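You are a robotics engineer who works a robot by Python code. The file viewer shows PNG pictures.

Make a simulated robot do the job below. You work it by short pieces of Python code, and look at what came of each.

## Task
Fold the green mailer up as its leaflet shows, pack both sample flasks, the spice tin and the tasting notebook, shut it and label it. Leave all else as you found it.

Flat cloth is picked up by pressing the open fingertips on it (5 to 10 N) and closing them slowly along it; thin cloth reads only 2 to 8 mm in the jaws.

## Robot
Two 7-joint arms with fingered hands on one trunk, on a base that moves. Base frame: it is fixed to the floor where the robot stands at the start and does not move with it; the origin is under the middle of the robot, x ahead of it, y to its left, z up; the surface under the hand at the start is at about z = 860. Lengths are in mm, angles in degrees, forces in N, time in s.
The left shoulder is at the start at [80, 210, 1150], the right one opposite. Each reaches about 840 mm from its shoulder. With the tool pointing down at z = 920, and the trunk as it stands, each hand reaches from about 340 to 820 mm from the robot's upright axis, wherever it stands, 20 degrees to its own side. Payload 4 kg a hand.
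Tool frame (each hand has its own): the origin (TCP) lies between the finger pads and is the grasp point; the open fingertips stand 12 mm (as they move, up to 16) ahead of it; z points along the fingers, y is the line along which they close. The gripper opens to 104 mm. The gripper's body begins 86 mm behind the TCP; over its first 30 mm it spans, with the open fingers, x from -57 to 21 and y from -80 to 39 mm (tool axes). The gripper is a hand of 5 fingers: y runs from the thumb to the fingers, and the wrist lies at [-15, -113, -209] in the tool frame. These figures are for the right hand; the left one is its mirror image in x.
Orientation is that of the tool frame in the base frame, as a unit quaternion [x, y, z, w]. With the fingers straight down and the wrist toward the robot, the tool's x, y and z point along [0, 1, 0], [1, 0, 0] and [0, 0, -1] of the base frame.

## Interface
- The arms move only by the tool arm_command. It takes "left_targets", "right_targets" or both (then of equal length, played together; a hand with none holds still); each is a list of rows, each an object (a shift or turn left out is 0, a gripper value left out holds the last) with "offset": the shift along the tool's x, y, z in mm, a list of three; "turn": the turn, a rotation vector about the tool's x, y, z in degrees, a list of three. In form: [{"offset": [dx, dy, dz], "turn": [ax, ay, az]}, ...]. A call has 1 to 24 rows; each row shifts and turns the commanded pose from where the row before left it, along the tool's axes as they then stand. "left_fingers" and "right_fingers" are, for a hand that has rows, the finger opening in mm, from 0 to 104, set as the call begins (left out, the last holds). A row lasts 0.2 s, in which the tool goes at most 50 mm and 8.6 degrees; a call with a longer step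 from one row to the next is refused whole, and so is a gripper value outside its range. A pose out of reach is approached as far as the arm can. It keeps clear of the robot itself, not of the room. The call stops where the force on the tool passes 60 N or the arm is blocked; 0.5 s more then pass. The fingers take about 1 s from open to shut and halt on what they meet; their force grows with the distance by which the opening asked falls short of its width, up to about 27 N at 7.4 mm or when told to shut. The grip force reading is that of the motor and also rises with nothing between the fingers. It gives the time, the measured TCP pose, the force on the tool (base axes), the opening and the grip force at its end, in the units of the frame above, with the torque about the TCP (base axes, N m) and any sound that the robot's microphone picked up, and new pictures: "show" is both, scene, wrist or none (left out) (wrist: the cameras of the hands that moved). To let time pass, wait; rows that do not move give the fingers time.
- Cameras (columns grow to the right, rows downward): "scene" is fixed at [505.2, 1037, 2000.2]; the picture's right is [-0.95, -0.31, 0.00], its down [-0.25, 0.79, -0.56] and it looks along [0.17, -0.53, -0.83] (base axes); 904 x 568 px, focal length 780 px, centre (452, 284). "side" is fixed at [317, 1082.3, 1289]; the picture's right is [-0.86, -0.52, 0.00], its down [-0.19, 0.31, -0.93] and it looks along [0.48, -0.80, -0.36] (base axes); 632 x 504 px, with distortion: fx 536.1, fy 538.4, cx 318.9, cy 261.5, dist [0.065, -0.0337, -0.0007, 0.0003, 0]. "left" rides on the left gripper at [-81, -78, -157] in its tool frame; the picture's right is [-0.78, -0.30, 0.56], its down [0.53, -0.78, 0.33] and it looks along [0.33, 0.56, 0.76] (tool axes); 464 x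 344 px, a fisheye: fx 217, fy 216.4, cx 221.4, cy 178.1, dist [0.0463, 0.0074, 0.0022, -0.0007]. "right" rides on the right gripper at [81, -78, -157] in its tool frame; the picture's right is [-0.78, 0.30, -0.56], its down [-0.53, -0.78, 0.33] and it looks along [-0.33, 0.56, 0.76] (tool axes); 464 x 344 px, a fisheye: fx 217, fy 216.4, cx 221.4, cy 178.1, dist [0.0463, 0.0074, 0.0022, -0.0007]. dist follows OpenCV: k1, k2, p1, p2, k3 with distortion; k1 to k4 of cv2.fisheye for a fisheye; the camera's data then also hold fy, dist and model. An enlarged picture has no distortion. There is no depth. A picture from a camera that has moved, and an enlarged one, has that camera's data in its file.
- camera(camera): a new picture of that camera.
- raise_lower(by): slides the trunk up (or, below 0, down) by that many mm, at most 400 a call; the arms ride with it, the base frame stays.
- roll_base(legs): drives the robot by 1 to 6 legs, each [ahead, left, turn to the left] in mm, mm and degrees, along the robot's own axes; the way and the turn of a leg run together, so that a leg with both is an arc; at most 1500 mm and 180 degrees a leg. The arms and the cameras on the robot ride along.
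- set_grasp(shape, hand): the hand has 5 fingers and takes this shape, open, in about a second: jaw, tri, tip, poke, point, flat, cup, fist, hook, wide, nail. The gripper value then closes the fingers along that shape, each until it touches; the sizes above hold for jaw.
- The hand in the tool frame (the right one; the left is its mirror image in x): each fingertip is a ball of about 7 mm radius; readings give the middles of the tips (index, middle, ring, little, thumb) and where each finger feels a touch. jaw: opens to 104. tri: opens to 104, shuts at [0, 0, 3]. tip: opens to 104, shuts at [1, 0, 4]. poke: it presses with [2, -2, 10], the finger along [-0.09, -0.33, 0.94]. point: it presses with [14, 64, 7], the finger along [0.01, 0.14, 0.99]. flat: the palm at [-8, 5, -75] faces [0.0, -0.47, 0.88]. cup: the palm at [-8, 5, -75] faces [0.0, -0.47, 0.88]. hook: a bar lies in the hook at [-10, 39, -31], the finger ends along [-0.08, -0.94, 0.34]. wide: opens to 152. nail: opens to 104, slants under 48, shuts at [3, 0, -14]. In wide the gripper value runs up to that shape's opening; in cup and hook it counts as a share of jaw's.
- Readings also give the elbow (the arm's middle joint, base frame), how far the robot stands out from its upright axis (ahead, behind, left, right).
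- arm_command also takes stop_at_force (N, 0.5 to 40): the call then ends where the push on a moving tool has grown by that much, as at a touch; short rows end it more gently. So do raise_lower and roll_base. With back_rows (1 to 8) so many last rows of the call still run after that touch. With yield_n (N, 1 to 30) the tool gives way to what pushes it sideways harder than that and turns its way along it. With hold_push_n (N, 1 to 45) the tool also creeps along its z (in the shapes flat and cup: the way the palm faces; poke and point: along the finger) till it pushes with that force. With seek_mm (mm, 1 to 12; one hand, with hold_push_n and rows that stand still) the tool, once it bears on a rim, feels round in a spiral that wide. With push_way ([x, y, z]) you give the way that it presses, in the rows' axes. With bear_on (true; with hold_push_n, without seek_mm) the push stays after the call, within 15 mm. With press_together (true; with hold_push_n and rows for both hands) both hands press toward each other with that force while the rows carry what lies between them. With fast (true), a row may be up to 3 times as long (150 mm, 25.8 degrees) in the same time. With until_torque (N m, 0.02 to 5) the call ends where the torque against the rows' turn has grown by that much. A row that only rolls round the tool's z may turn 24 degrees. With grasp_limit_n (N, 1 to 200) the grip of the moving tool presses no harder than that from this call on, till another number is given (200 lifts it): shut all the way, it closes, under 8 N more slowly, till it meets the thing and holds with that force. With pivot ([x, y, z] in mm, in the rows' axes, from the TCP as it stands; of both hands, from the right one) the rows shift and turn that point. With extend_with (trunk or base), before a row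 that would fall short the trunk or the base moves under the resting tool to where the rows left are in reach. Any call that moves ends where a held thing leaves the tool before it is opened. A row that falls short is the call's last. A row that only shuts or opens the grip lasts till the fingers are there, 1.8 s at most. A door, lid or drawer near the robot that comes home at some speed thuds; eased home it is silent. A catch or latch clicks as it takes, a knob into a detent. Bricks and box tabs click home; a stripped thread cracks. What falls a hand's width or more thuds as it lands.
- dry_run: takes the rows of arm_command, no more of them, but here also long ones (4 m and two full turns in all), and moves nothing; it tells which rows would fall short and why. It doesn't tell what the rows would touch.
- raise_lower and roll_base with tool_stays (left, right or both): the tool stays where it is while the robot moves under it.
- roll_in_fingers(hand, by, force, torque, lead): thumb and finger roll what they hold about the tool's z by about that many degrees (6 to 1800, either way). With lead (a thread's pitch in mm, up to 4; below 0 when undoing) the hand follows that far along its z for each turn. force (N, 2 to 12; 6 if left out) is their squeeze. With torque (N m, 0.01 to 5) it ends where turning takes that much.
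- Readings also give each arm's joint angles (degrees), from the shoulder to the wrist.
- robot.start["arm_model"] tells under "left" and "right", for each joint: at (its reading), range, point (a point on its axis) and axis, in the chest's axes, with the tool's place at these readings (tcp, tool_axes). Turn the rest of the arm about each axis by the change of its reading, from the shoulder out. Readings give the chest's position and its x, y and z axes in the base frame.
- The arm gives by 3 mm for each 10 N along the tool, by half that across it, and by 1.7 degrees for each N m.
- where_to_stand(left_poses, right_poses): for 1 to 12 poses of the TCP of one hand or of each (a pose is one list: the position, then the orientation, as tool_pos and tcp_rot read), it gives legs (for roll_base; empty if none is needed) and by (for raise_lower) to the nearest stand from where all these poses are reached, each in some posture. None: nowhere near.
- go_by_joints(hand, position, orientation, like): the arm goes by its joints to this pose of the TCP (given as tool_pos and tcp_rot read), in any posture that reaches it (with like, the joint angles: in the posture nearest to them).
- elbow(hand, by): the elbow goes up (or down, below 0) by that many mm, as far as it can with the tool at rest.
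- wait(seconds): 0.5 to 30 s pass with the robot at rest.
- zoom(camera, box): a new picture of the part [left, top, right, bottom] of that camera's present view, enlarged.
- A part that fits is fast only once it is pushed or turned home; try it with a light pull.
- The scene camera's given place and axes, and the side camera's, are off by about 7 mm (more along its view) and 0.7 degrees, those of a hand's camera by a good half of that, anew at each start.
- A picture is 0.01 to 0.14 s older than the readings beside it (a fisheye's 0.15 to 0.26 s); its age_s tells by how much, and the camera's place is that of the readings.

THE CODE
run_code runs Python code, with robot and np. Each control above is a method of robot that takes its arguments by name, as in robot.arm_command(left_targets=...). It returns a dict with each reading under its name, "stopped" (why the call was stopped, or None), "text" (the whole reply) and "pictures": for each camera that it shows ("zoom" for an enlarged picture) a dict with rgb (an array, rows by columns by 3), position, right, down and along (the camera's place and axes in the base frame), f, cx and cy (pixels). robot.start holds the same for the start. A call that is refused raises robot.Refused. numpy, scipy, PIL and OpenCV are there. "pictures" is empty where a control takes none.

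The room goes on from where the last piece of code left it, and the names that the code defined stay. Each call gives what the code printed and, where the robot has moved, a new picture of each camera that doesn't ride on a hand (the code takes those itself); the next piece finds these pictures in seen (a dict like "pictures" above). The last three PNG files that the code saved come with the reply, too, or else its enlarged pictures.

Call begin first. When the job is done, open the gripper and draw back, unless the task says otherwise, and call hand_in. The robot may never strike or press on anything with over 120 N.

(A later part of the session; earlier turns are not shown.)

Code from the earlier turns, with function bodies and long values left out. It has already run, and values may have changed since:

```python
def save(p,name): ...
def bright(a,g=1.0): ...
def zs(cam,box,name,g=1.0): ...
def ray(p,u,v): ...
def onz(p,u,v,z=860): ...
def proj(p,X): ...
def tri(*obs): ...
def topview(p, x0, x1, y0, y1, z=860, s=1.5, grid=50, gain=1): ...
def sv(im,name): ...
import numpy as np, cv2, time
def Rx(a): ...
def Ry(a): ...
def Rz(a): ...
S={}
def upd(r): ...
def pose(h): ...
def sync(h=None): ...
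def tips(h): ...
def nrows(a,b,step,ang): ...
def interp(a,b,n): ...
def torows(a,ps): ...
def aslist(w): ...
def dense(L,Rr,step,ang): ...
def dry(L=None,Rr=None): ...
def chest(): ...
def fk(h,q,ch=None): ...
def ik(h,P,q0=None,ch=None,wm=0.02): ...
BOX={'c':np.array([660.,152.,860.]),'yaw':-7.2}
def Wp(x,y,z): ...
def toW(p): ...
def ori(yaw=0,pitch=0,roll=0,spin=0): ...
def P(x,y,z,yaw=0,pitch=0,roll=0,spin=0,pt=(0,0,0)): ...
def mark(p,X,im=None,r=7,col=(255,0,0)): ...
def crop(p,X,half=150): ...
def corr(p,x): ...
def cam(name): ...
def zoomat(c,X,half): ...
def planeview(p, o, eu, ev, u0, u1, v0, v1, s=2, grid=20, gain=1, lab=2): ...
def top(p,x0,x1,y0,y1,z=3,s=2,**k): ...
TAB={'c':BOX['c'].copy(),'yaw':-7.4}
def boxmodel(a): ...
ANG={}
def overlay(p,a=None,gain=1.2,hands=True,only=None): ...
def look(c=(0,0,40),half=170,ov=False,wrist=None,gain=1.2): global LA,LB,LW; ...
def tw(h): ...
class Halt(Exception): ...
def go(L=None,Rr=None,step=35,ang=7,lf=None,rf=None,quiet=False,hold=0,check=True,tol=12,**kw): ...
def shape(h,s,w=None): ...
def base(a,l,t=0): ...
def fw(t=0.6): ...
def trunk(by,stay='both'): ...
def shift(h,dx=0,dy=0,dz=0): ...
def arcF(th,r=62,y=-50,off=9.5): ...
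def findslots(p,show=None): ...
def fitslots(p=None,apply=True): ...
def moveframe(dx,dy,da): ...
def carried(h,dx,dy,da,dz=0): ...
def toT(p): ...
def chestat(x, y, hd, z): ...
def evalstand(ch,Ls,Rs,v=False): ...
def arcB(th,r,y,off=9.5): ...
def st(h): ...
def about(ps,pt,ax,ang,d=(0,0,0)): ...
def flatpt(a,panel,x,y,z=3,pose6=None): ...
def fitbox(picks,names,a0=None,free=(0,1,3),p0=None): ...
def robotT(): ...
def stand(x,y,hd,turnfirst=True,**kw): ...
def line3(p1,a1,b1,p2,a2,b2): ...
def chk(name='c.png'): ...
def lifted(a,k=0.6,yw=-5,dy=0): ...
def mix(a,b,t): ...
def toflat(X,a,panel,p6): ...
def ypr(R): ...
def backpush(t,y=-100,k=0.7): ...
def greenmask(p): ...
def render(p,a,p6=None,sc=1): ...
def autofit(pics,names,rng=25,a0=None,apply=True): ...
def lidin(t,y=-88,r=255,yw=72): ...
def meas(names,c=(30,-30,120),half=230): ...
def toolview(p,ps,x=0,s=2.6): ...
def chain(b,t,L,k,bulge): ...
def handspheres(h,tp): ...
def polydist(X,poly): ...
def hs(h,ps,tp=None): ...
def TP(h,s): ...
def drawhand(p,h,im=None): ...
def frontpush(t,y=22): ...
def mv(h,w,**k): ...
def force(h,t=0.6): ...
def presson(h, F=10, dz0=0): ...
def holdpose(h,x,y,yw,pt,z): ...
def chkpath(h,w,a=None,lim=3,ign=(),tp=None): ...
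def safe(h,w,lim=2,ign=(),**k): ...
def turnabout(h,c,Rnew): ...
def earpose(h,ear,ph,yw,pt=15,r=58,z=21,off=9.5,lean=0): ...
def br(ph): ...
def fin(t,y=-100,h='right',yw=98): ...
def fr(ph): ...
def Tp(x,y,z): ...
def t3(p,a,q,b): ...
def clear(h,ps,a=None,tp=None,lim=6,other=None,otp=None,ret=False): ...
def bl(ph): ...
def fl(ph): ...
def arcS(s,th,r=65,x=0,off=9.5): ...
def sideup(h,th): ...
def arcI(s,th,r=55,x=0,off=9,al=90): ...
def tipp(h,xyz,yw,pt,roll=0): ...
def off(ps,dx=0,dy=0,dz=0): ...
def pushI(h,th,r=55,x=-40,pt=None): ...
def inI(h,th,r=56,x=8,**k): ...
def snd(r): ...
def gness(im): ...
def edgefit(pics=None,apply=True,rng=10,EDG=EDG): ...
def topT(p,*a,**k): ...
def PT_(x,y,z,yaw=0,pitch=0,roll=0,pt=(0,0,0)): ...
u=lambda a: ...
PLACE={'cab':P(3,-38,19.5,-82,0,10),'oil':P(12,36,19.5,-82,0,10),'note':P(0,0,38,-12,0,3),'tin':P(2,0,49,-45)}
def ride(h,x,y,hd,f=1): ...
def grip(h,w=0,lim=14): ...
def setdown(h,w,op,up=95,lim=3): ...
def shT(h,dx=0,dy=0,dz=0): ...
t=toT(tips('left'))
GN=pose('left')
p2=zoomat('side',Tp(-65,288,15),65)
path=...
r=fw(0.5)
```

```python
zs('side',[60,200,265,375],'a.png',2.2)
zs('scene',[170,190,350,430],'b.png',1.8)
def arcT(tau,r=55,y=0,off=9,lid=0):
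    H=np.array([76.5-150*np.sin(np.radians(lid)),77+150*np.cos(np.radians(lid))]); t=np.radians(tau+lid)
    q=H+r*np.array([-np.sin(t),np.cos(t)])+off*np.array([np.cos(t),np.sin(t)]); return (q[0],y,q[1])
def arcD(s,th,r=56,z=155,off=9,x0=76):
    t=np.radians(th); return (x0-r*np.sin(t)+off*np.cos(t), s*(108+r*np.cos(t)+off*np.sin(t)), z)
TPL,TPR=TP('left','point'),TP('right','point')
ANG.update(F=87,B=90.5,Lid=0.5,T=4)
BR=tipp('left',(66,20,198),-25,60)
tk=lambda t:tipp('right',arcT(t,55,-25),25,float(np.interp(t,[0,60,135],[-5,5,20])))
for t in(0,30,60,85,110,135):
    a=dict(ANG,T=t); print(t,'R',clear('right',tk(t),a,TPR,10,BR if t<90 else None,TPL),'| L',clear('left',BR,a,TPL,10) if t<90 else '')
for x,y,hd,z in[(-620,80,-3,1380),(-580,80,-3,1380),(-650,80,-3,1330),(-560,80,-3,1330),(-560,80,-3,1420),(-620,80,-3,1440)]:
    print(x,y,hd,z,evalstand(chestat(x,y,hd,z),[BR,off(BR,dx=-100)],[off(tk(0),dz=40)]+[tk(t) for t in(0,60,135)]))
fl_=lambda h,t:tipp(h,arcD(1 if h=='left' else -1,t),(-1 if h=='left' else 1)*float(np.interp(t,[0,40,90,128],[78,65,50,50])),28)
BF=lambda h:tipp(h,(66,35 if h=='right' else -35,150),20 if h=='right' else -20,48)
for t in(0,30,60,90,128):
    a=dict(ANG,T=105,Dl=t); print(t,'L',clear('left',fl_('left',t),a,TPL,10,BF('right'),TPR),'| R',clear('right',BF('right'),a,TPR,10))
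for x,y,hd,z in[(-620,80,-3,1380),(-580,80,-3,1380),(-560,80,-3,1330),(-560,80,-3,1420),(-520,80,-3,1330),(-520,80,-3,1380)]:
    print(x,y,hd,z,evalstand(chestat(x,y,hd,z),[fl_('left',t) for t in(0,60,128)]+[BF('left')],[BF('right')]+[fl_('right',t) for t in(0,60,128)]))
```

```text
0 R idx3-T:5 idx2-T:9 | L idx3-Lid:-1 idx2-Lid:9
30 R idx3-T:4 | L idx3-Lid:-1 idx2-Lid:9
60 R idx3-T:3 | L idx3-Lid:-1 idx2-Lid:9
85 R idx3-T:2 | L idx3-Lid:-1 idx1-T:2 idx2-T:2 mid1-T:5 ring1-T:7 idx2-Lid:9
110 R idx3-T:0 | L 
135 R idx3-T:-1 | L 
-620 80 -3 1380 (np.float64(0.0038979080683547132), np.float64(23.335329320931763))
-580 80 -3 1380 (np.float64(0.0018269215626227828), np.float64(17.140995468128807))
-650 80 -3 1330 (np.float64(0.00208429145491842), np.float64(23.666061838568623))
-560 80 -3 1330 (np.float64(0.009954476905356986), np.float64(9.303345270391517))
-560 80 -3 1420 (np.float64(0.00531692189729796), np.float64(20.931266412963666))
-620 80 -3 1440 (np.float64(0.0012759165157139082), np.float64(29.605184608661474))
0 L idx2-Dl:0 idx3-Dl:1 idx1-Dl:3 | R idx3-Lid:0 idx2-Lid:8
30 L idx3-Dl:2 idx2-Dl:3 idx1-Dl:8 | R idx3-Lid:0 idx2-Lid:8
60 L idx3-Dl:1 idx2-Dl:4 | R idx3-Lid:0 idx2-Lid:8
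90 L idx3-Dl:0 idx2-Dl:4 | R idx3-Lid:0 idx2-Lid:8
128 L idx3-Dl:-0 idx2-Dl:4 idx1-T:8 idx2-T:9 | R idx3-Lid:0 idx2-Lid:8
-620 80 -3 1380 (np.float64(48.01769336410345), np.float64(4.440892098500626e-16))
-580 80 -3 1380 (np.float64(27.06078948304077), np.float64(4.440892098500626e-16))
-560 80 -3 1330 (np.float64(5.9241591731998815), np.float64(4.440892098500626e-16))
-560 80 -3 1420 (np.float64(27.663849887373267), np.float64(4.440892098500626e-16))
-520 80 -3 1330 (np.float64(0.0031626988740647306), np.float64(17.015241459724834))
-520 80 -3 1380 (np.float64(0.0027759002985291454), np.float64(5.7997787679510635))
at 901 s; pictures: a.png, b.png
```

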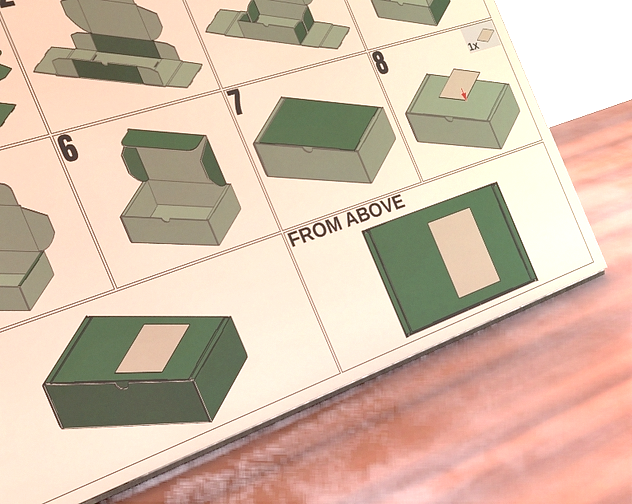

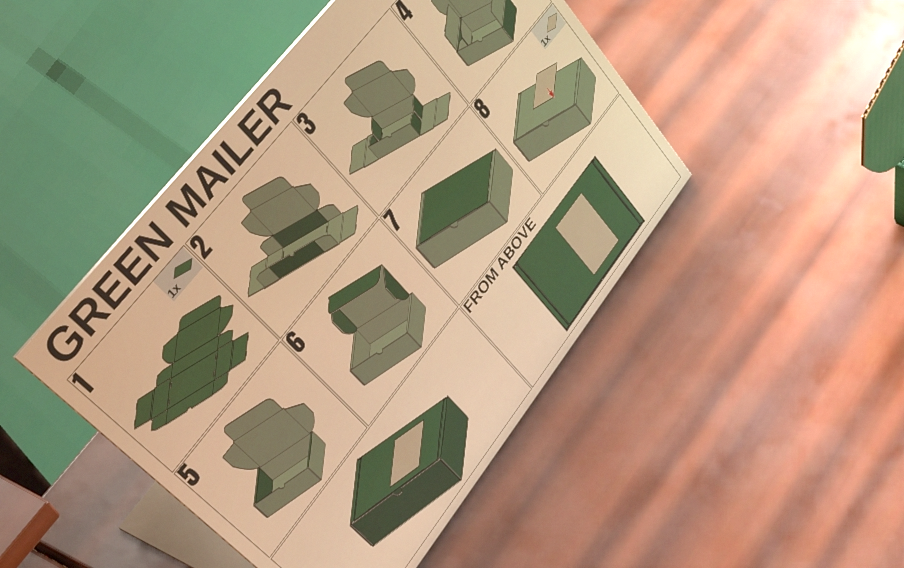

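```python
for h in('left','right'):
    for f in(0.5,1): w=ride(h,-630,75,-3,f); print(h,toT(w[0]),clear(h,w,lim=40))
stand(-630,75,-3)
trunk(160)
shape('left','point',96)
edgefit(); look((0,0,130),200,ov=True)
```

```text
left [-175.   343.5  139. ] 
left [-254.   305.9  139. ] 
right [-164.8 -339.4  155.7] 
right [-215.2 -376.   155.7] 
None [-626.5   72.3   -3.4]
left W [-250.6  246.4  138.4] err [0. 0. 0.] ae 0.0 F [-0.7  0.2 -1. ] w 65.5 q [  46    6  -13  138   35 -104  -26] elb [-529.  291.   72.]
right W [-177.4 -434.5  155.4] err [0. 0. 0.] ae 0.0 F [-0.8 -0.2 -0.1] w 96.0 q [ 88  38 -47 107  59 -82 -23] elb [-579. -312.  126.]
None [31.9, 313.0, 1392.5]
left W [-251.1  245.7  138.1] err [0. 0. 0.] ae 0.0 F [ 0.2 -0.2  0.1] w 65.5 q [ 47 -20 -10 119  34 -71 -56] elb [-626.  196.  257.]
right W [-178.8 -434.5  155. ] err [0. 0. 0.] ae 0.0 F [0.8 0.8 0.4] w 96.0 q [ 97  16 -55  94  52 -68 -50] elb [-591. -210.  241.]
left point [[-13.6, 59.8, 2.0], [10.1, -7.0, -58.1], [24.7, -10.1, -62.3], [36.8, -10.1, -66.6], [-19.2, 31.4, -27.6]] 0.0
edgefit [-0.  -0.7  0.1] n 72 med res 0.75
box in table frame [-12.2  45.4   0. ] -3.0
at 915 s; pictures: scene, side, a.png, b.png
```

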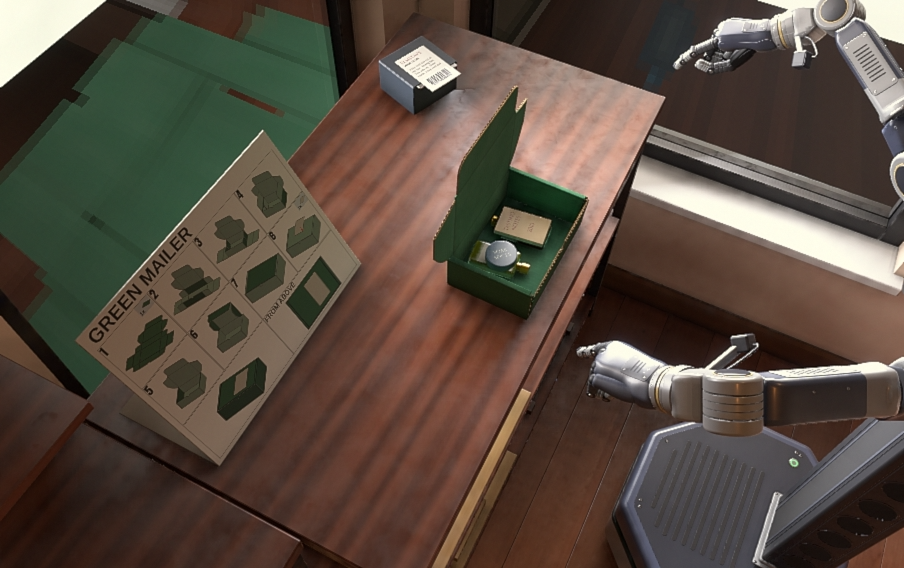

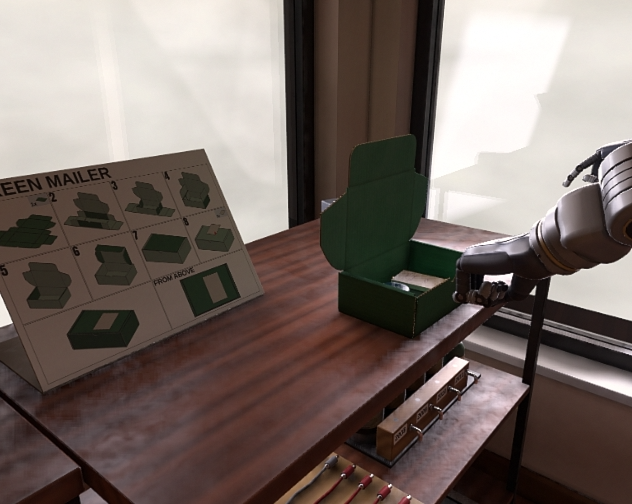

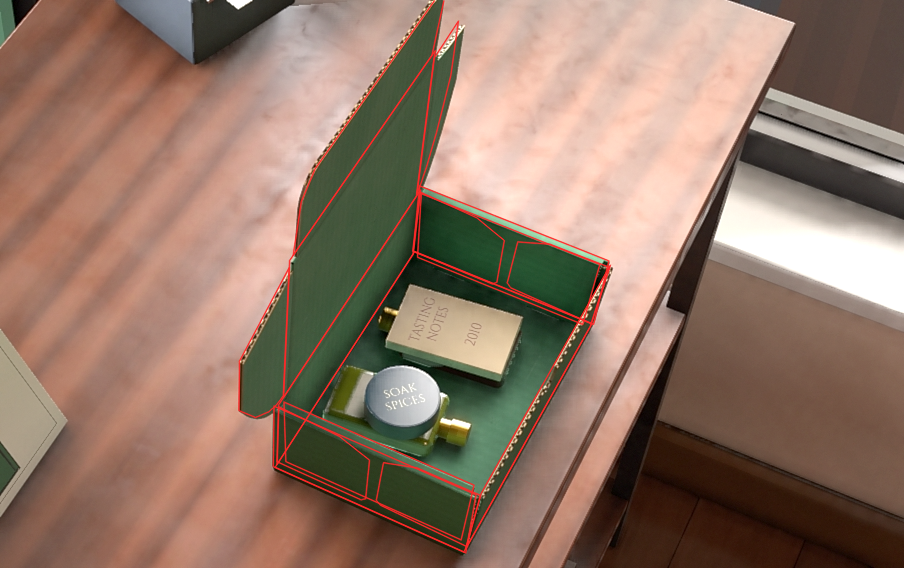

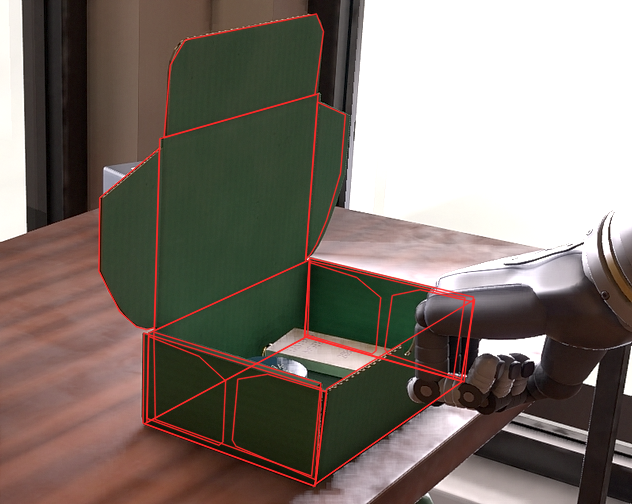

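```python
upd(robot.wait(seconds=1.0)); print(S['left_fingertips'],S['left_width'])
BR=tipp('left',(65,15,197),-25,60)
tk=lambda t,r=55:tipp('right',arcT(t,r,-22),25,float(np.interp(t,[0,60,135],[-5,5,20])))
wl=[tipp('left',(-130,150,200),-25,40),tipp('left',(-30,50,200),-25,60),off(BR,dx=-12)]
wr=[tipp('right',(-80,-230,280),20,5),tipp('right',(20,-60,330),25,-5),off(tk(0),dx=4,dz=42)]
print(chkpath('left',wl,lim=8),chkpath('right',wr,lim=8))
go(wl,wr)
r=mv('left',BR,step=4,stop_at_force=2,quiet=True)
r=mv('right',off(tk(0),dx=4),step=7,stop_at_force=2,quiet=True); fw(0.5); print(tw('left')[0],tw('right')[0])
look((50,0,240),130)
```

```text
[[-13.6, 59.8, 2.0], [10.1, -7.0, -58.1], [24.7, -10.1, -62.3], [36.8, -10.1, -66.6], [-19.2, 31.4, -27.6]] 0.0
[] []
left W [ 27.9  41.1 143.3] err [-2.3  0.6 -0.8] ae 0.2 F [-0.2 -0.1 -0.1] w 0.0 q [   8   18  -25   52  165  -30 -158] elb [-461.  297.  241.]
right W [ 41.6 -59.7 330.5] err [1.9 0.3 0.3] ae 0.2 F [-0.7  0.4 -0.3] w 96.0 q [ 10  72 -49  58  46 -80   8] elb [-290. -215.  429.]
left F [0.4 0.2 0. ] T [-0.01, 0.03, 0.03] []
right F [-0.2 -0.1 -0.7] T [-0.04, -0.01, -0.03] []
[ 62.9  13.7 198.6] [ 90.  -20.2 284. ]
at 925 s; pictures: scene, side, a.png, b.png
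```

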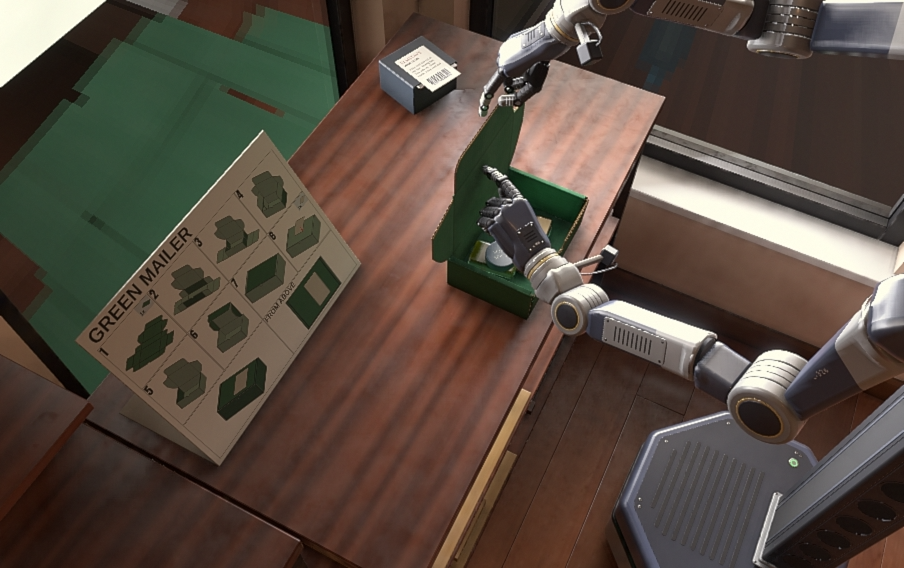

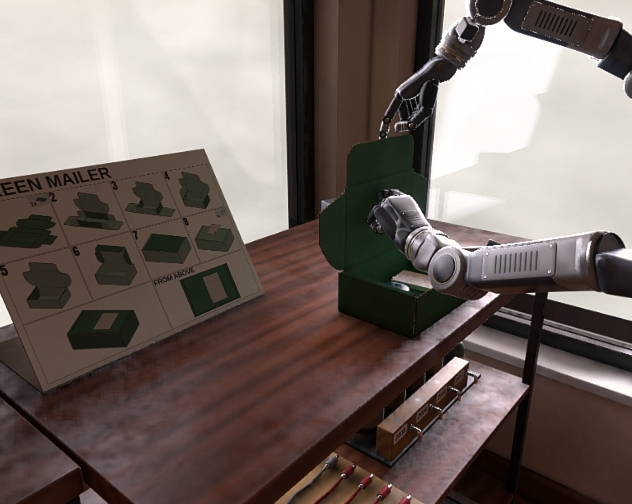

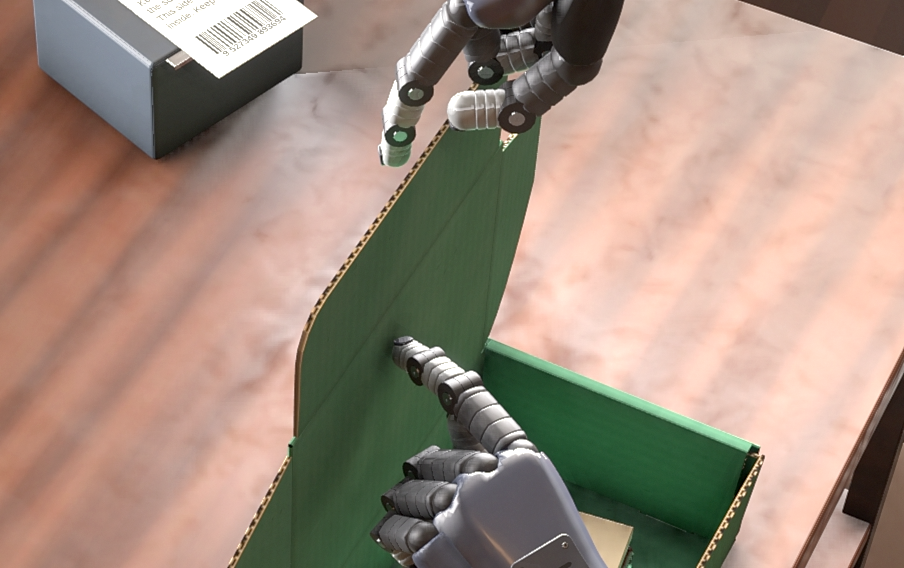

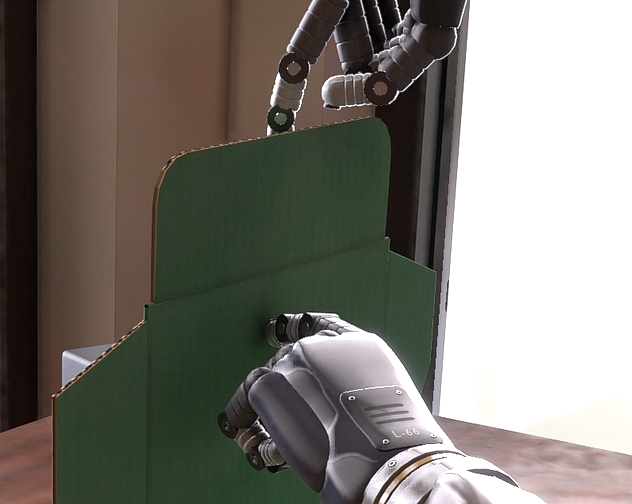

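```python
mv('left',shift('left',dx=4),step=3,quiet=True,check=False)
for seq in ([0,12,24],[36,48],[60,70]):
    r=mv('right',[tk(t) for t in seq],step=7,stop_at_force=6,quiet=True); fw(0.5); print(tw('left')[0],tw('right')[0])
    if r['stopped']: break
ANG['T']=68
look((30,0,190),190,ov=True)
```

```text
left F [-3.1 -1.1 -0.3] T [0.04, -0.2, -0.09] [('left_touch', [[-10.0, 67.4, 4.7], None, None, None, None])]
right F [ 2.6 -0.3 -1.1] T [0.01, 0.01, -0.08] [('right_touch', [[17.3, 58.5, 1.3], None, None, None, None])]
[ 64.7  12.6 197.7] [ 64.6 -18.5 283. ]
left F [-3.9 -1.3  1.1] T [0.1, -0.22, -0.11] [('left_touch', [[-10.3, 68.1, 5.6], None, None, None, None])]
right F [3.4 0.5 3.2] T [0.17, -0.13, -0.09] [('right_touch', [[16.3, 59.4, 2.4], None, None, None, None])]
[ 63.8  12.7 197. ] [ 43.2 -17.7 273.3]
left F [-2.6  0.5 -0.7] T [0.01, -0.08, -0.04] [('left_touch', [[-10.3, 68.8, 5.2], None, None, None, None])]
right F [2.  0.9 3.7] T [0.16, -0.17, -0.09] [('right_touch', [[16.0, 59.1, 2.8], None, None, None, None])]
[ 68.9  13.3 198.7] [ 30.4 -18.2 258.1]
at 932 s; pictures: scene, side, a.png, b.png
```

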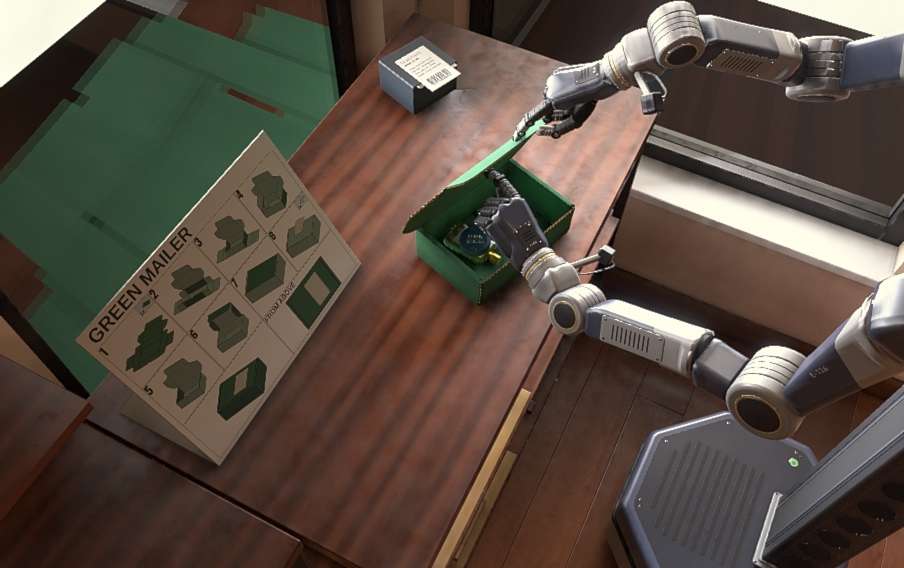

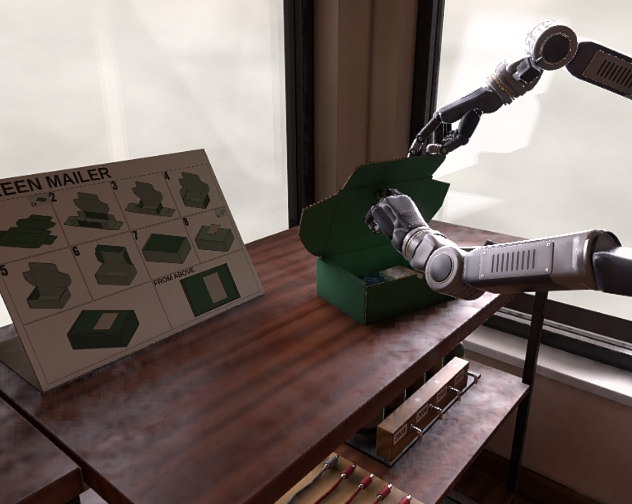

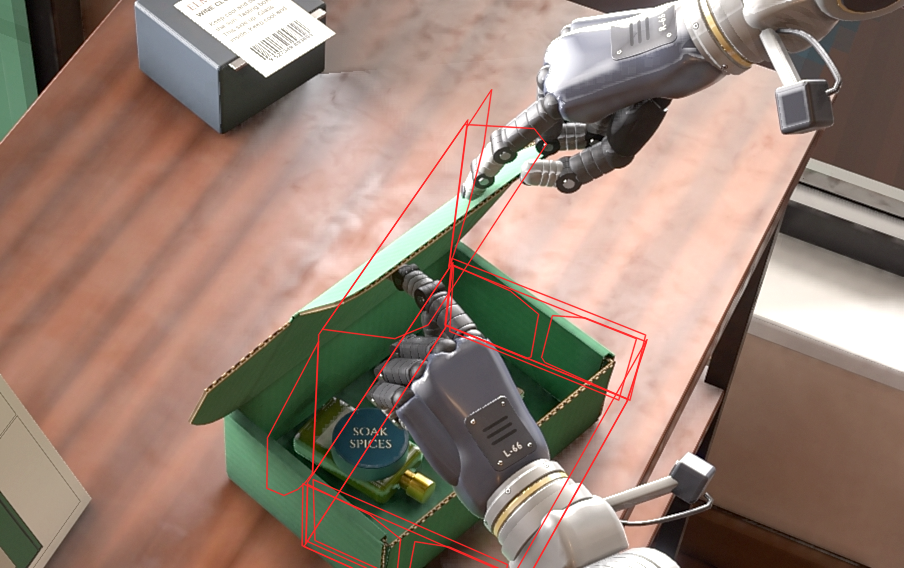

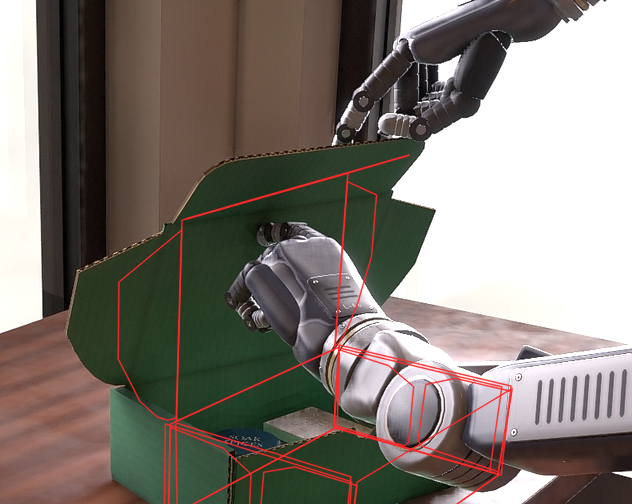

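```python
r=mv('right',[tipp('right',(55,-26,280),25,0),tipp('right',(90,-35,292),25,-3),tipp('right',(118,-42,300),25,-5),tipp('right',(120,-42,335),25,-3)],step=8,quiet=True); snd(r); fw(0.5)
go([off(BR,dx=-40),tipp('left',(-60,70,205),-25,55),tipp('left',(-130,170,200),-25,30)],[tipp('right',(50,-100,340),25,0),tipp('right',(-50,-180,300),22,5),tipp('right',(-110,-230,220),20,10)])
moveframe(55,-5,-17); edgefit(rng=18); edgefit(); edgefit()
ANG['T']=8
look((0,0,130),200,ov=True)
```

```text
left F [0.1 0.1 0.6] T [0.0, 0.03, 0.01] []
right F [ 0.9 -0.3 -0.5] T [-0.0, 0.02, -0.01] []
left W [-173.1  199.1  171.2] err [-0.2 -5.8  1.3] ae 0.2 F [-0.3  0.4 -0.2] w 0.0 q [  0 -15  22 110  61 -53 -63] elb [-631.  278.  246.]
right W [-163.6 -261.   209.5] err [-1.1  2.3 -0.6] ae 0.3 F [-0.  -0.4 -0.1] w 96.3 q [ 80  12 -62 113  36 -78 -30] elb [-574. -195.  237.]
box in table frame [42.5 37.5  0. ] -20.0
edgefit [-8.5  0.4 -1.6] n 72 med res 0.38
box in table frame [34.6 40.8  0. ] -21.6
edgefit [-0.4  0.1  0.2] n 72 med res 0.42
box in table frame [34.3 41.1  0. ] -21.4
edgefit [ 0.3 -0.1  0.1] n 71 med res 0.41
box in table frame [34.6 40.9  0. ] -21.3
at 940 s; pictures: scene, side, a.png, b.png
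```

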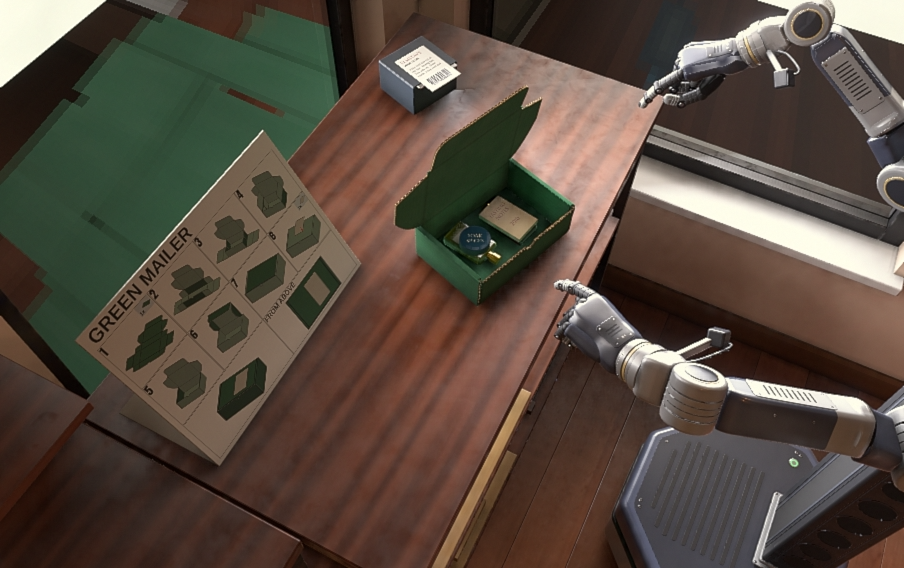

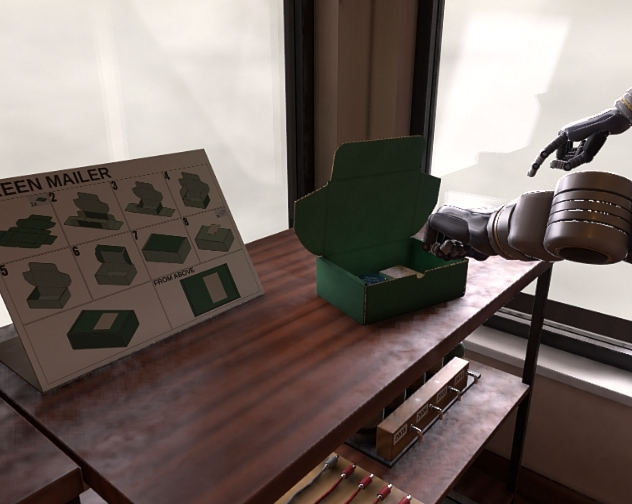

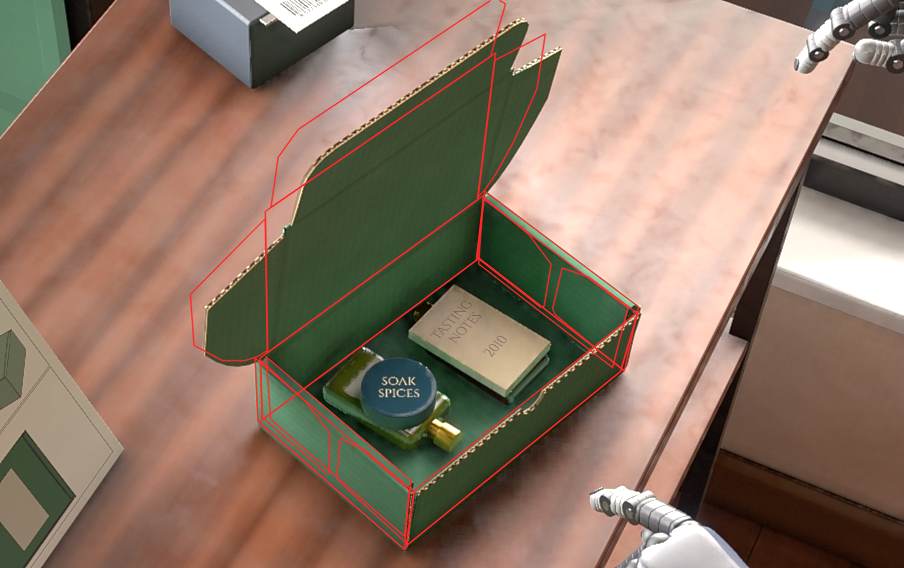

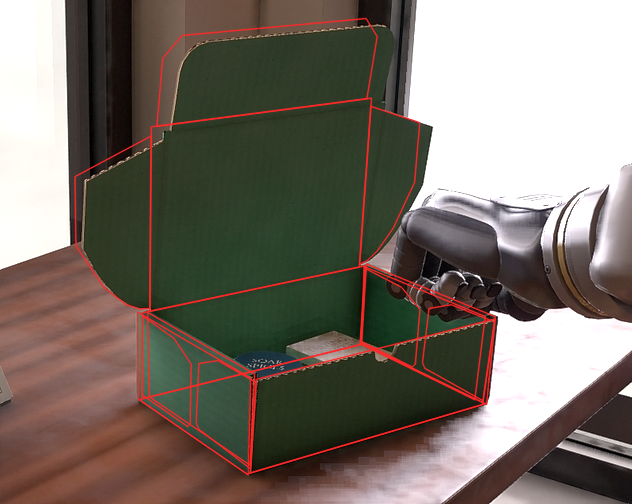

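```python
pk=[(LA,207,308,'Dl',272,174),(LA,205,353,'Dl',218,174),(LB,85,180,'Dl',272,174),(LB,82,248,'Dl',218,174),(LB,432,126,'Dr',272,-174),(LA,562,48,'Dr',272,-174),(LB,197,42,'T',371,84),(LB,378,26,'T',371,-84)]
a,_=fitbox(pk,['Lid','T','Dl','Dr'],free=()); ANG.update({k:a[k] for k in('Lid','T','Dl','Dr')})
wl=[tipp('left',(-70,110,130),0,0),tipp('left',(-58,90,100),0,-5),tipp('left',(-58,90,63),0,-5)]
wr=[tipp('right',(-70,-110,130),30,0),tipp('right',(-58,-90,100),30,-5),tipp('right',(-58,-90,63),30,-5)]
print(chkpath('left',wl,lim=5),chkpath('right',wr,lim=5))
go(wl,wr,step=25)
def tipT(h,x,y,z,yw,pt): return PT_(x,y,z,yw,pt,pt=TP(h,'point')[0])
a1,a2=toT(tips('left')[0]),toT(tips('right')[0]); print(a1,a2)
r=go([tipT('left',-45,143,63,-20,-5),tipT('left',-85,140,63,-20,-5)],[tipT('right',-65,-33,63,12,-5),tipT('right',-94,-41,63,15,-5)],step=6,stop_at_force=6); fw(0.5)
go([shift('left',dx=7),shift('left',dx=7,dz=50),tipT('left',-150,240,150,-25,15)],[shift('right',dx=7),shift('right',dx=7,dz=50),tipT('right',-150,-170,150,22,15)])
BOX.update(c=Tp(-22,45,0),yaw=TAB['yaw']-3); edgefit(rng=18); edgefit(); edgefit()
look((0,0,130),200,ov=True)
```

```text
{'Lid': 3.7, 'T': 13.3, 'Dl': 6.1, 'Dr': 0.5} pose [0. 0. 0. 0. 0. 0.] res [-1.3 -0.9  0.   1.2 -0.7  1.   0.7  1.5  1.   0.2  0.4 -1.7  2.  -0.2 -0.9 -1. ]
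[] []
left W [-121.3  103.6   69.9] err [-2.1  0.2  0.7] ae 0.4 F [ 0.2  0.2 -0.3] w 0.0 q [-10  27  10  66   6 -62 -20] elb [-424.  250.  252.]
right W [-103.4 -132.3   70.8] err [ 0.9 -0.1  1.6] ae 0.3 F [0.2 0.1 0.4] w 96.3 q [ 30  28 -65  80  12 -62  24] elb [-462. -230.  265.]
[ 12.6 145.9  64.6] [-49.8 -22.4  66.4]
left W [-210.4   57.8   69.5] err [-1.5 -3.   0.3] ae 0.3 F [ 0.6 -0.3 -0.4] w 0.0 q [-15   8   8  89   4 -65 -11] elb [-520.  270.  235.]
right W [-131.1 -169.2   69. ] err [ 0.1  1.  -0.2] ae 0.3 F [ 0.1 -0.5  1.1] w 96.3 q [ 45  19 -70  88  14 -63   8] elb [-513. -221.  247.]
left F [ 0.6 -0.2 -0.3] T [-0.01, 0.02, 0.03] [('left_touch', [[-15.8, 56.2, -3.0], None, None, None, None])]
right F [0.9 0.4 0. ] T [0.01, 0.04, 0.0] []
left W [-304.6  133.8  135.7] err [-1.6 -1.6  0.8] ae 0.3 F [-0.3  0.5 -0.3] w 0.0 q [ -2 -14  22 111  42 -60 -49] elb [-628.  279.  245.]
right W [-127.5 -313.1  136.4] err [1.8 1.1 1.5] ae 0.3 F [ 0.5 -0.4  0.1] w 96.3 q [ 90  -6 -56 104  40 -74 -62] elb [-574.  -94.  234.]
edgefit [ 6.2  9.1 -0. ] n 70 med res 0.99
box in table frame [-15.3  53.8   0. ] -3.0
edgefit [-0.1 -0.2 -0. ] n 72 med res 0.80
box in table frame [-15.4  53.6   0. ] -3.1
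edgefit [ 0.1 -0.   0. ] n 71 med res 0.86
box in table frame [-15.2  53.6   0. ] -3.0
at 950 s; pictures: scene, side, a.png, b.png
```

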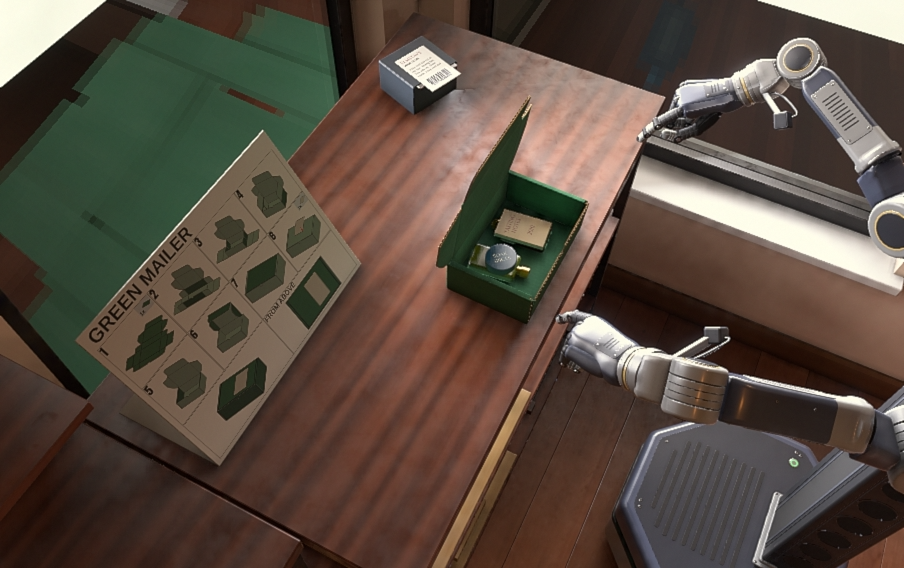

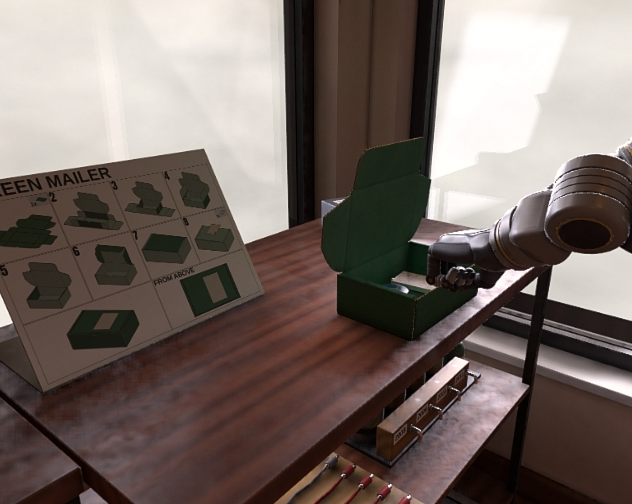

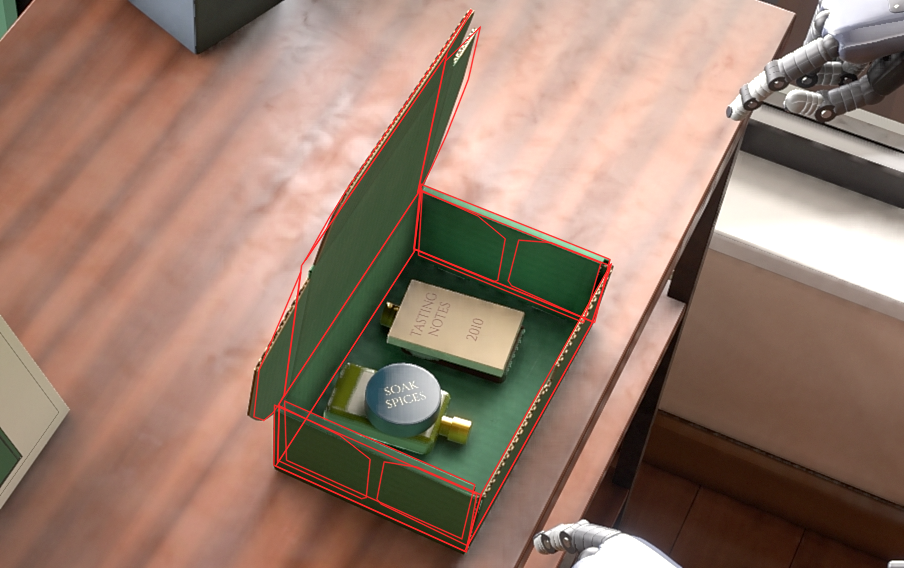

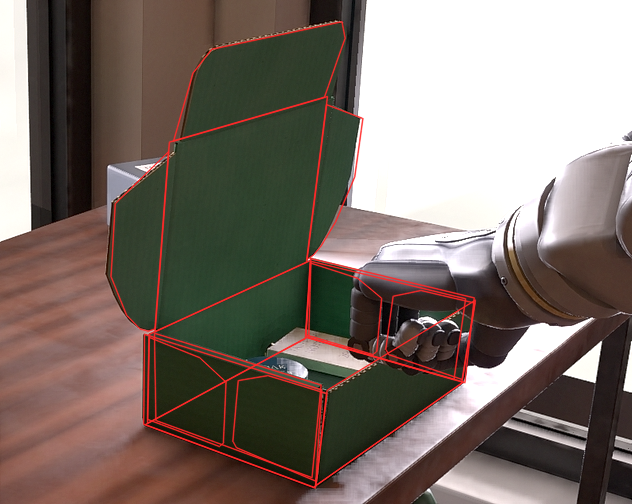

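```python
pk=[(LB,177,143,'Lid',302,108),(LB,333,97,'Lid',302,-108),(LA,311,270,'Lid',302,108),(LB,114,201,'Dl',272,174),(LB,109,274,'Dl',218,174),(LA,250,415,'Dl',218,174),(LA,254,371,'Dl',272,174),(LB,361,118,'Dr',272,-174),(LA,476,28,'Dr',272,-174),(LB,213,47,'T',371,84),(LB,338,21,'T',371,-84)]
a,_=fitbox(pk,['Lid','T','Dl','Dr'],free=()); ANG.update({k:a[k] for k in('Lid','T','Dl','Dr')})
shape('right','tri',30); TRI30=np.array(S['right_fingertips'])
def pinT(a,tau,pitch,r=50,y=-55): return P(*arcT(tau,r,y,0,a),0,pitch,pt=(0,0,3.5))
TRI3=TRI30.copy(); TRI3[:2,1]=8.5; TRI3[4,1]=-8.5
HL=tipp('left',(14,41,50),-62,5)
seqT=[(6,7,22),(6,25,35),(3,45,48),(0,65,58),(-4,85,68),(-10,105,78)]
for a_,t_,p_ in seqT:
    an=dict(ANG,Lid=a_-0.5,T=t_); print(a_,t_,'R',clear('right',pinT(a_,t_,p_),an,TRI3,8,HL,TPL),'| L',clear('left',HL,an,TPL,15))
for z in(1392,1330,1270):
    print(z); evalstand(chestat(*robotT(),z),[HL],[pinT(*s) for s in seqT],True)
```

```text
{'Lid': 5.9, 'T': 4.9, 'Dl': 0.8, 'Dr': -5.6} pose [0. 0. 0. 0. 0. 0.] res [-0.8  0.6  0.5  0.5 -0.6 -0.4 -0.4  1.6 -1.5  0.8 -0.6 -0.2  2.  -1.  -0.4 -0.5  1.1 -1.7  0.5 -0.6 -0.  -0.7]
right tri [[8.8, 22.3, 4.4], [-9.3, 21.1, 3.6], [-25.0, -7.0, -55.8], [-35.8, -8.3, -62.2], [0.0, -23.3, 2.7]] 29.1
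6 7 R th3-T:-1 mid3-T:1 idx3-T:1 idx2-T:7 | L mid2-Il:-2 mid3-Il:-2 mid2-Ol:0 mid3-Ol:0 ring2-Il:1 ring2-Ol:2 th2-Il:2
6 25 R th3-T:-1 idx3-T:1 mid3-T:1 th2-T:8 | L mid2-Il:-2 mid3-Il:-2 mid2-Ol:0 mid3-Ol:0 ring2-Il:1 ring2-Ol:2 th2-Il:2
3 45 R th3-T:-1 idx3-T:0 mid3-T:0 th2-T:6 | L mid2-Il:-2 mid3-Il:-2 mid2-Ol:0 mid3-Ol:0 ring2-Il:1 ring2-Ol:2 th2-Il:2
0 65 R th3-T:-1 idx3-T:0 mid3-T:0 th2-T:4 | L mid2-Il:-2 mid3-Il:-2 mid2-Ol:0 mid3-Ol:0 ring2-Il:1 ring2-Ol:2 th2-Il:2
-4 85 R th3-T:-1 idx3-T:-0 mid3-T:-0 th2-T:2 | L mid2-Il:-2 mid3-Il:-2 mid2-Ol:0 mid3-Ol:0 ring2-Il:1 ring2-Ol:2 th2-Il:2
-10 105 R th3-T:-1 idx3-T:-1 mid3-T:-0 th2-T:1 | L mid2-Il:-2 mid3-Il:-2 mid2-Ol:0 mid3-Ol:0 ring2-Il:1 ring2-Ol:2 th2-Il:2
1392
left e 0.0 mg 32 [ 16.  45. -36.  34.  68. -57. -76.] elbow T [-344.3  329.   308.4] elbow chest [ 266.4  272.9 -224.1]
right e 0.0 mg 60 [-41.  41.  30.  78. -29. -55.   9.] elbow T [-422.   -25.1  294. ] elbow chest [ 209.9  -85.2 -238.5]
right e 0.0 mg 63 [-40.  27.  23.  84. -34. -41.  23.] elbow T [-468.2  -64.2  257.9] elbow chest [ 166.1 -127.  -274.6]
right e 0.0 mg 65 [-33.  19.  10.  82. -59. -27.  55.] elbow T [-495.8 -101.7  242.1] elbow chest [ 140.8 -166.  -290.4]
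right e 0.0 mg 67 [-22.  16.  -5.  76. -97. -27.  97.] elbow T [-502.4 -125.5  238.2] elbow chest [ 135.6 -190.2 -294.3]
right e 0.0 mg 46 [  -3.   19.  -33.   63. -117.  -41.  126.] elbow T [-479.6 -154.9  243.4] elbow chest [ 160.1 -218.2 -289.1]
right e 0.0 mg 30 [   1.   30.  -54.   43. -116.  -62.  142.] elbow T [-424.2 -169.3  266.2] elbow chest [ 216.2 -229.2 -266.3]
1330
left e 0.0 mg 46 [ 21.  45. -41.  48.  65. -63. -64.] elbow T [-347.2  349.5  249.8] elbow chest [ 262.3  293.2 -220.7]
right e 0.0 mg 51 [-38.  47.  25.  81. -29. -64.   7.] elbow T [-396.2  -20.5  251.7] elbow chest [ 235.3  -79.  -218.8]
right e 0.0 mg 58 [-37.  33.  18.  89. -31. -51.  17.] elbow T [-442.2  -55.9  208.9] elbow chest [ 191.5 -117.1 -261.6]
right e 0.0 mg 57 [-31.  23.   7.  90. -45. -35.  39.] elbow T [-475.6  -96.5  186.2] elbow chest [ 160.5 -159.6 -284.3]
right e 0.0 mg 62 [-25.  18.  -2.  85. -75. -27.  71.] elbow T [-493.3 -117.8  178.8] elbow chest [ 144.1 -181.9 -291.7]
right e 0.0 mg 54 [ -10.   18.  -21.   75. -110.  -32.  111.] elbow T [-487.2 -142.1  179.1] elbow chest [ 151.7 -205.8 -291.4]
right e 0.0 mg 39 [   1.   25.  -41.   59. -122.  -49.  133.] elbow T [-450.7 -164.7  191.7] elbow chest [ 189.5 -226.2 -278.8]
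1270
left e 0.0 mg 48 [ 26.  50. -49.  56.  69. -67. -55.] elbow T [-337.7  375.8  209.3] elbow chest [ 270.2  320.  -201.2]
right e 0.0 mg 42 [-35.  54.  20.  81. -28. -73.   6.] elbow T [-367.6  -18.3  218.1] elbow chest [ 263.8  -75.1 -192.4]
right e 0.0 mg 55 [-40.  41.  23.  92. -30. -58.   9.] elbow T [-418.4  -25.8  173.9] elbow chest [ 213.5  -85.6 -236.6]
right e 0.0 mg 53 [-36.  29.  15.  94. -37. -42.  24.] elbow T [-454.8  -68.4  139.6] elbow chest [ 179.7 -130.4 -270.9]
right e 0.0 mg 55 [-31.  22.   7.  92. -57. -29.  48.] elbow T [-478.1  -97.3  125.3] elbow chest [ 158.1 -160.5 -285.2]
right e 0.0 mg 63 [-18.  19. -10.  84. -94. -27.  90.] elbow T [-481.6 -127.   121.1] elbow chest [ 156.4 -190.4 -289.4]
right e 0.0 mg 42 [  -6.   23.  -26.   71. -122.  -38.  124.] elbow T [-462.1 -147.4  126.7] elbow chest [ 177.  -209.6 -283.8]
at 955 s; pictures: scene, side
```

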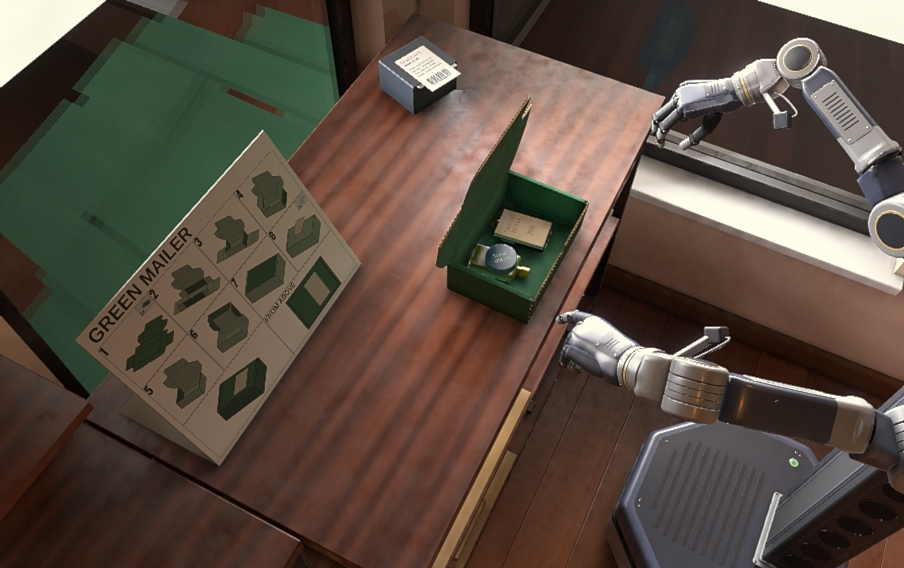

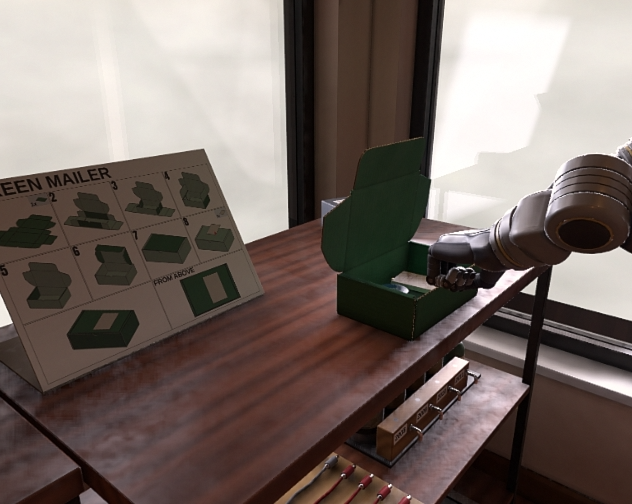

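```python
trunk(-60)
for yw,pt in((-62,-6),(-50,-6),(-40,-6),(-50,-10)):
    HL=tipp('left',(14,41,49),yw,pt); print(yw,pt,[clear('left',HL,dict(ANG,Lid=a_,T=t_),TPL,15,pinT(a_,t_,p_),TRI3) for a_,t_,p_ in (seqT[0],seqT[-1])], evalstand(chest(),[HL],[]))
HL=tipp('left',(14,41,49),-52,-6)
sv(top(zoomat('scene',Wp(0,0,40),130),-85,85,-125,125,z=42,s=3.4,grid=10,gain=1.3),'a.png')
```

```text
None [33.7, 314.5, 1335.8]
left W [-198.5  212.9  136.7] err [0. 0. 0.] ae 0.0 F [ 1.3 -0.9  0.5] w 0.0 q [ -3 -10  26 120  38 -71 -42] elb [-605.  278.  185.]
right W [-170.  -268.3  135.3] err [0. 0. 0.] ae 0.0 F [ 0.   0.5 -0.2] w 29.1 q [ 86   2 -58 112  42 -78 -49] elb [-578. -140.  175.]
-62 -6 ['palm-Lid:4 lit1-Lid:5 palm-Dl:6 mid2-Il:10 mid3-Il:10 lit1-Dl:12 ring2-Il:12', 'mid2-Il:10 mid3-Il:10 ring2-Il:12 mid2-Ol:14 mid3-Ol:14 ring2-Ol:14 ring1-Il:14'] (np.float64(0.0002012178681173284), np.float64(42.9107932339877))
-50 -6 ['ring2-Il:11 mid2-Il:12 mid3-Il:12 ring1-Il:12 ring2-Ol:14 ring3-Il:15', 'ring2-Il:11 mid2-Il:12 mid3-Il:12 ring1-Il:12 ring2-Ol:14 ring3-Il:15'] (np.float64(0.000975779361489894), np.float64(47.556686600091425))
-40 -6 ['ring2-Il:11 ring1-Il:12 mid2-Il:14 mid3-Il:14 ring3-Il:15 ring2-Ol:15', 'ring2-Il:11 ring1-Il:12 mid2-Il:14 mid3-Il:14 ring3-Il:15 ring2-Ol:15'] (np.float64(0.00019436410217331298), np.float64(49.317581041328154))
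-50 -10 ['lit1-Lid:12 palm-Lid:12 palm-Dl:14 ring2-Il:15', 'ring2-Il:15'] (np.float64(0.0010459764344958706), np.float64(45.30173185713507))
at 956 s; pictures: scene, side, a.png
```

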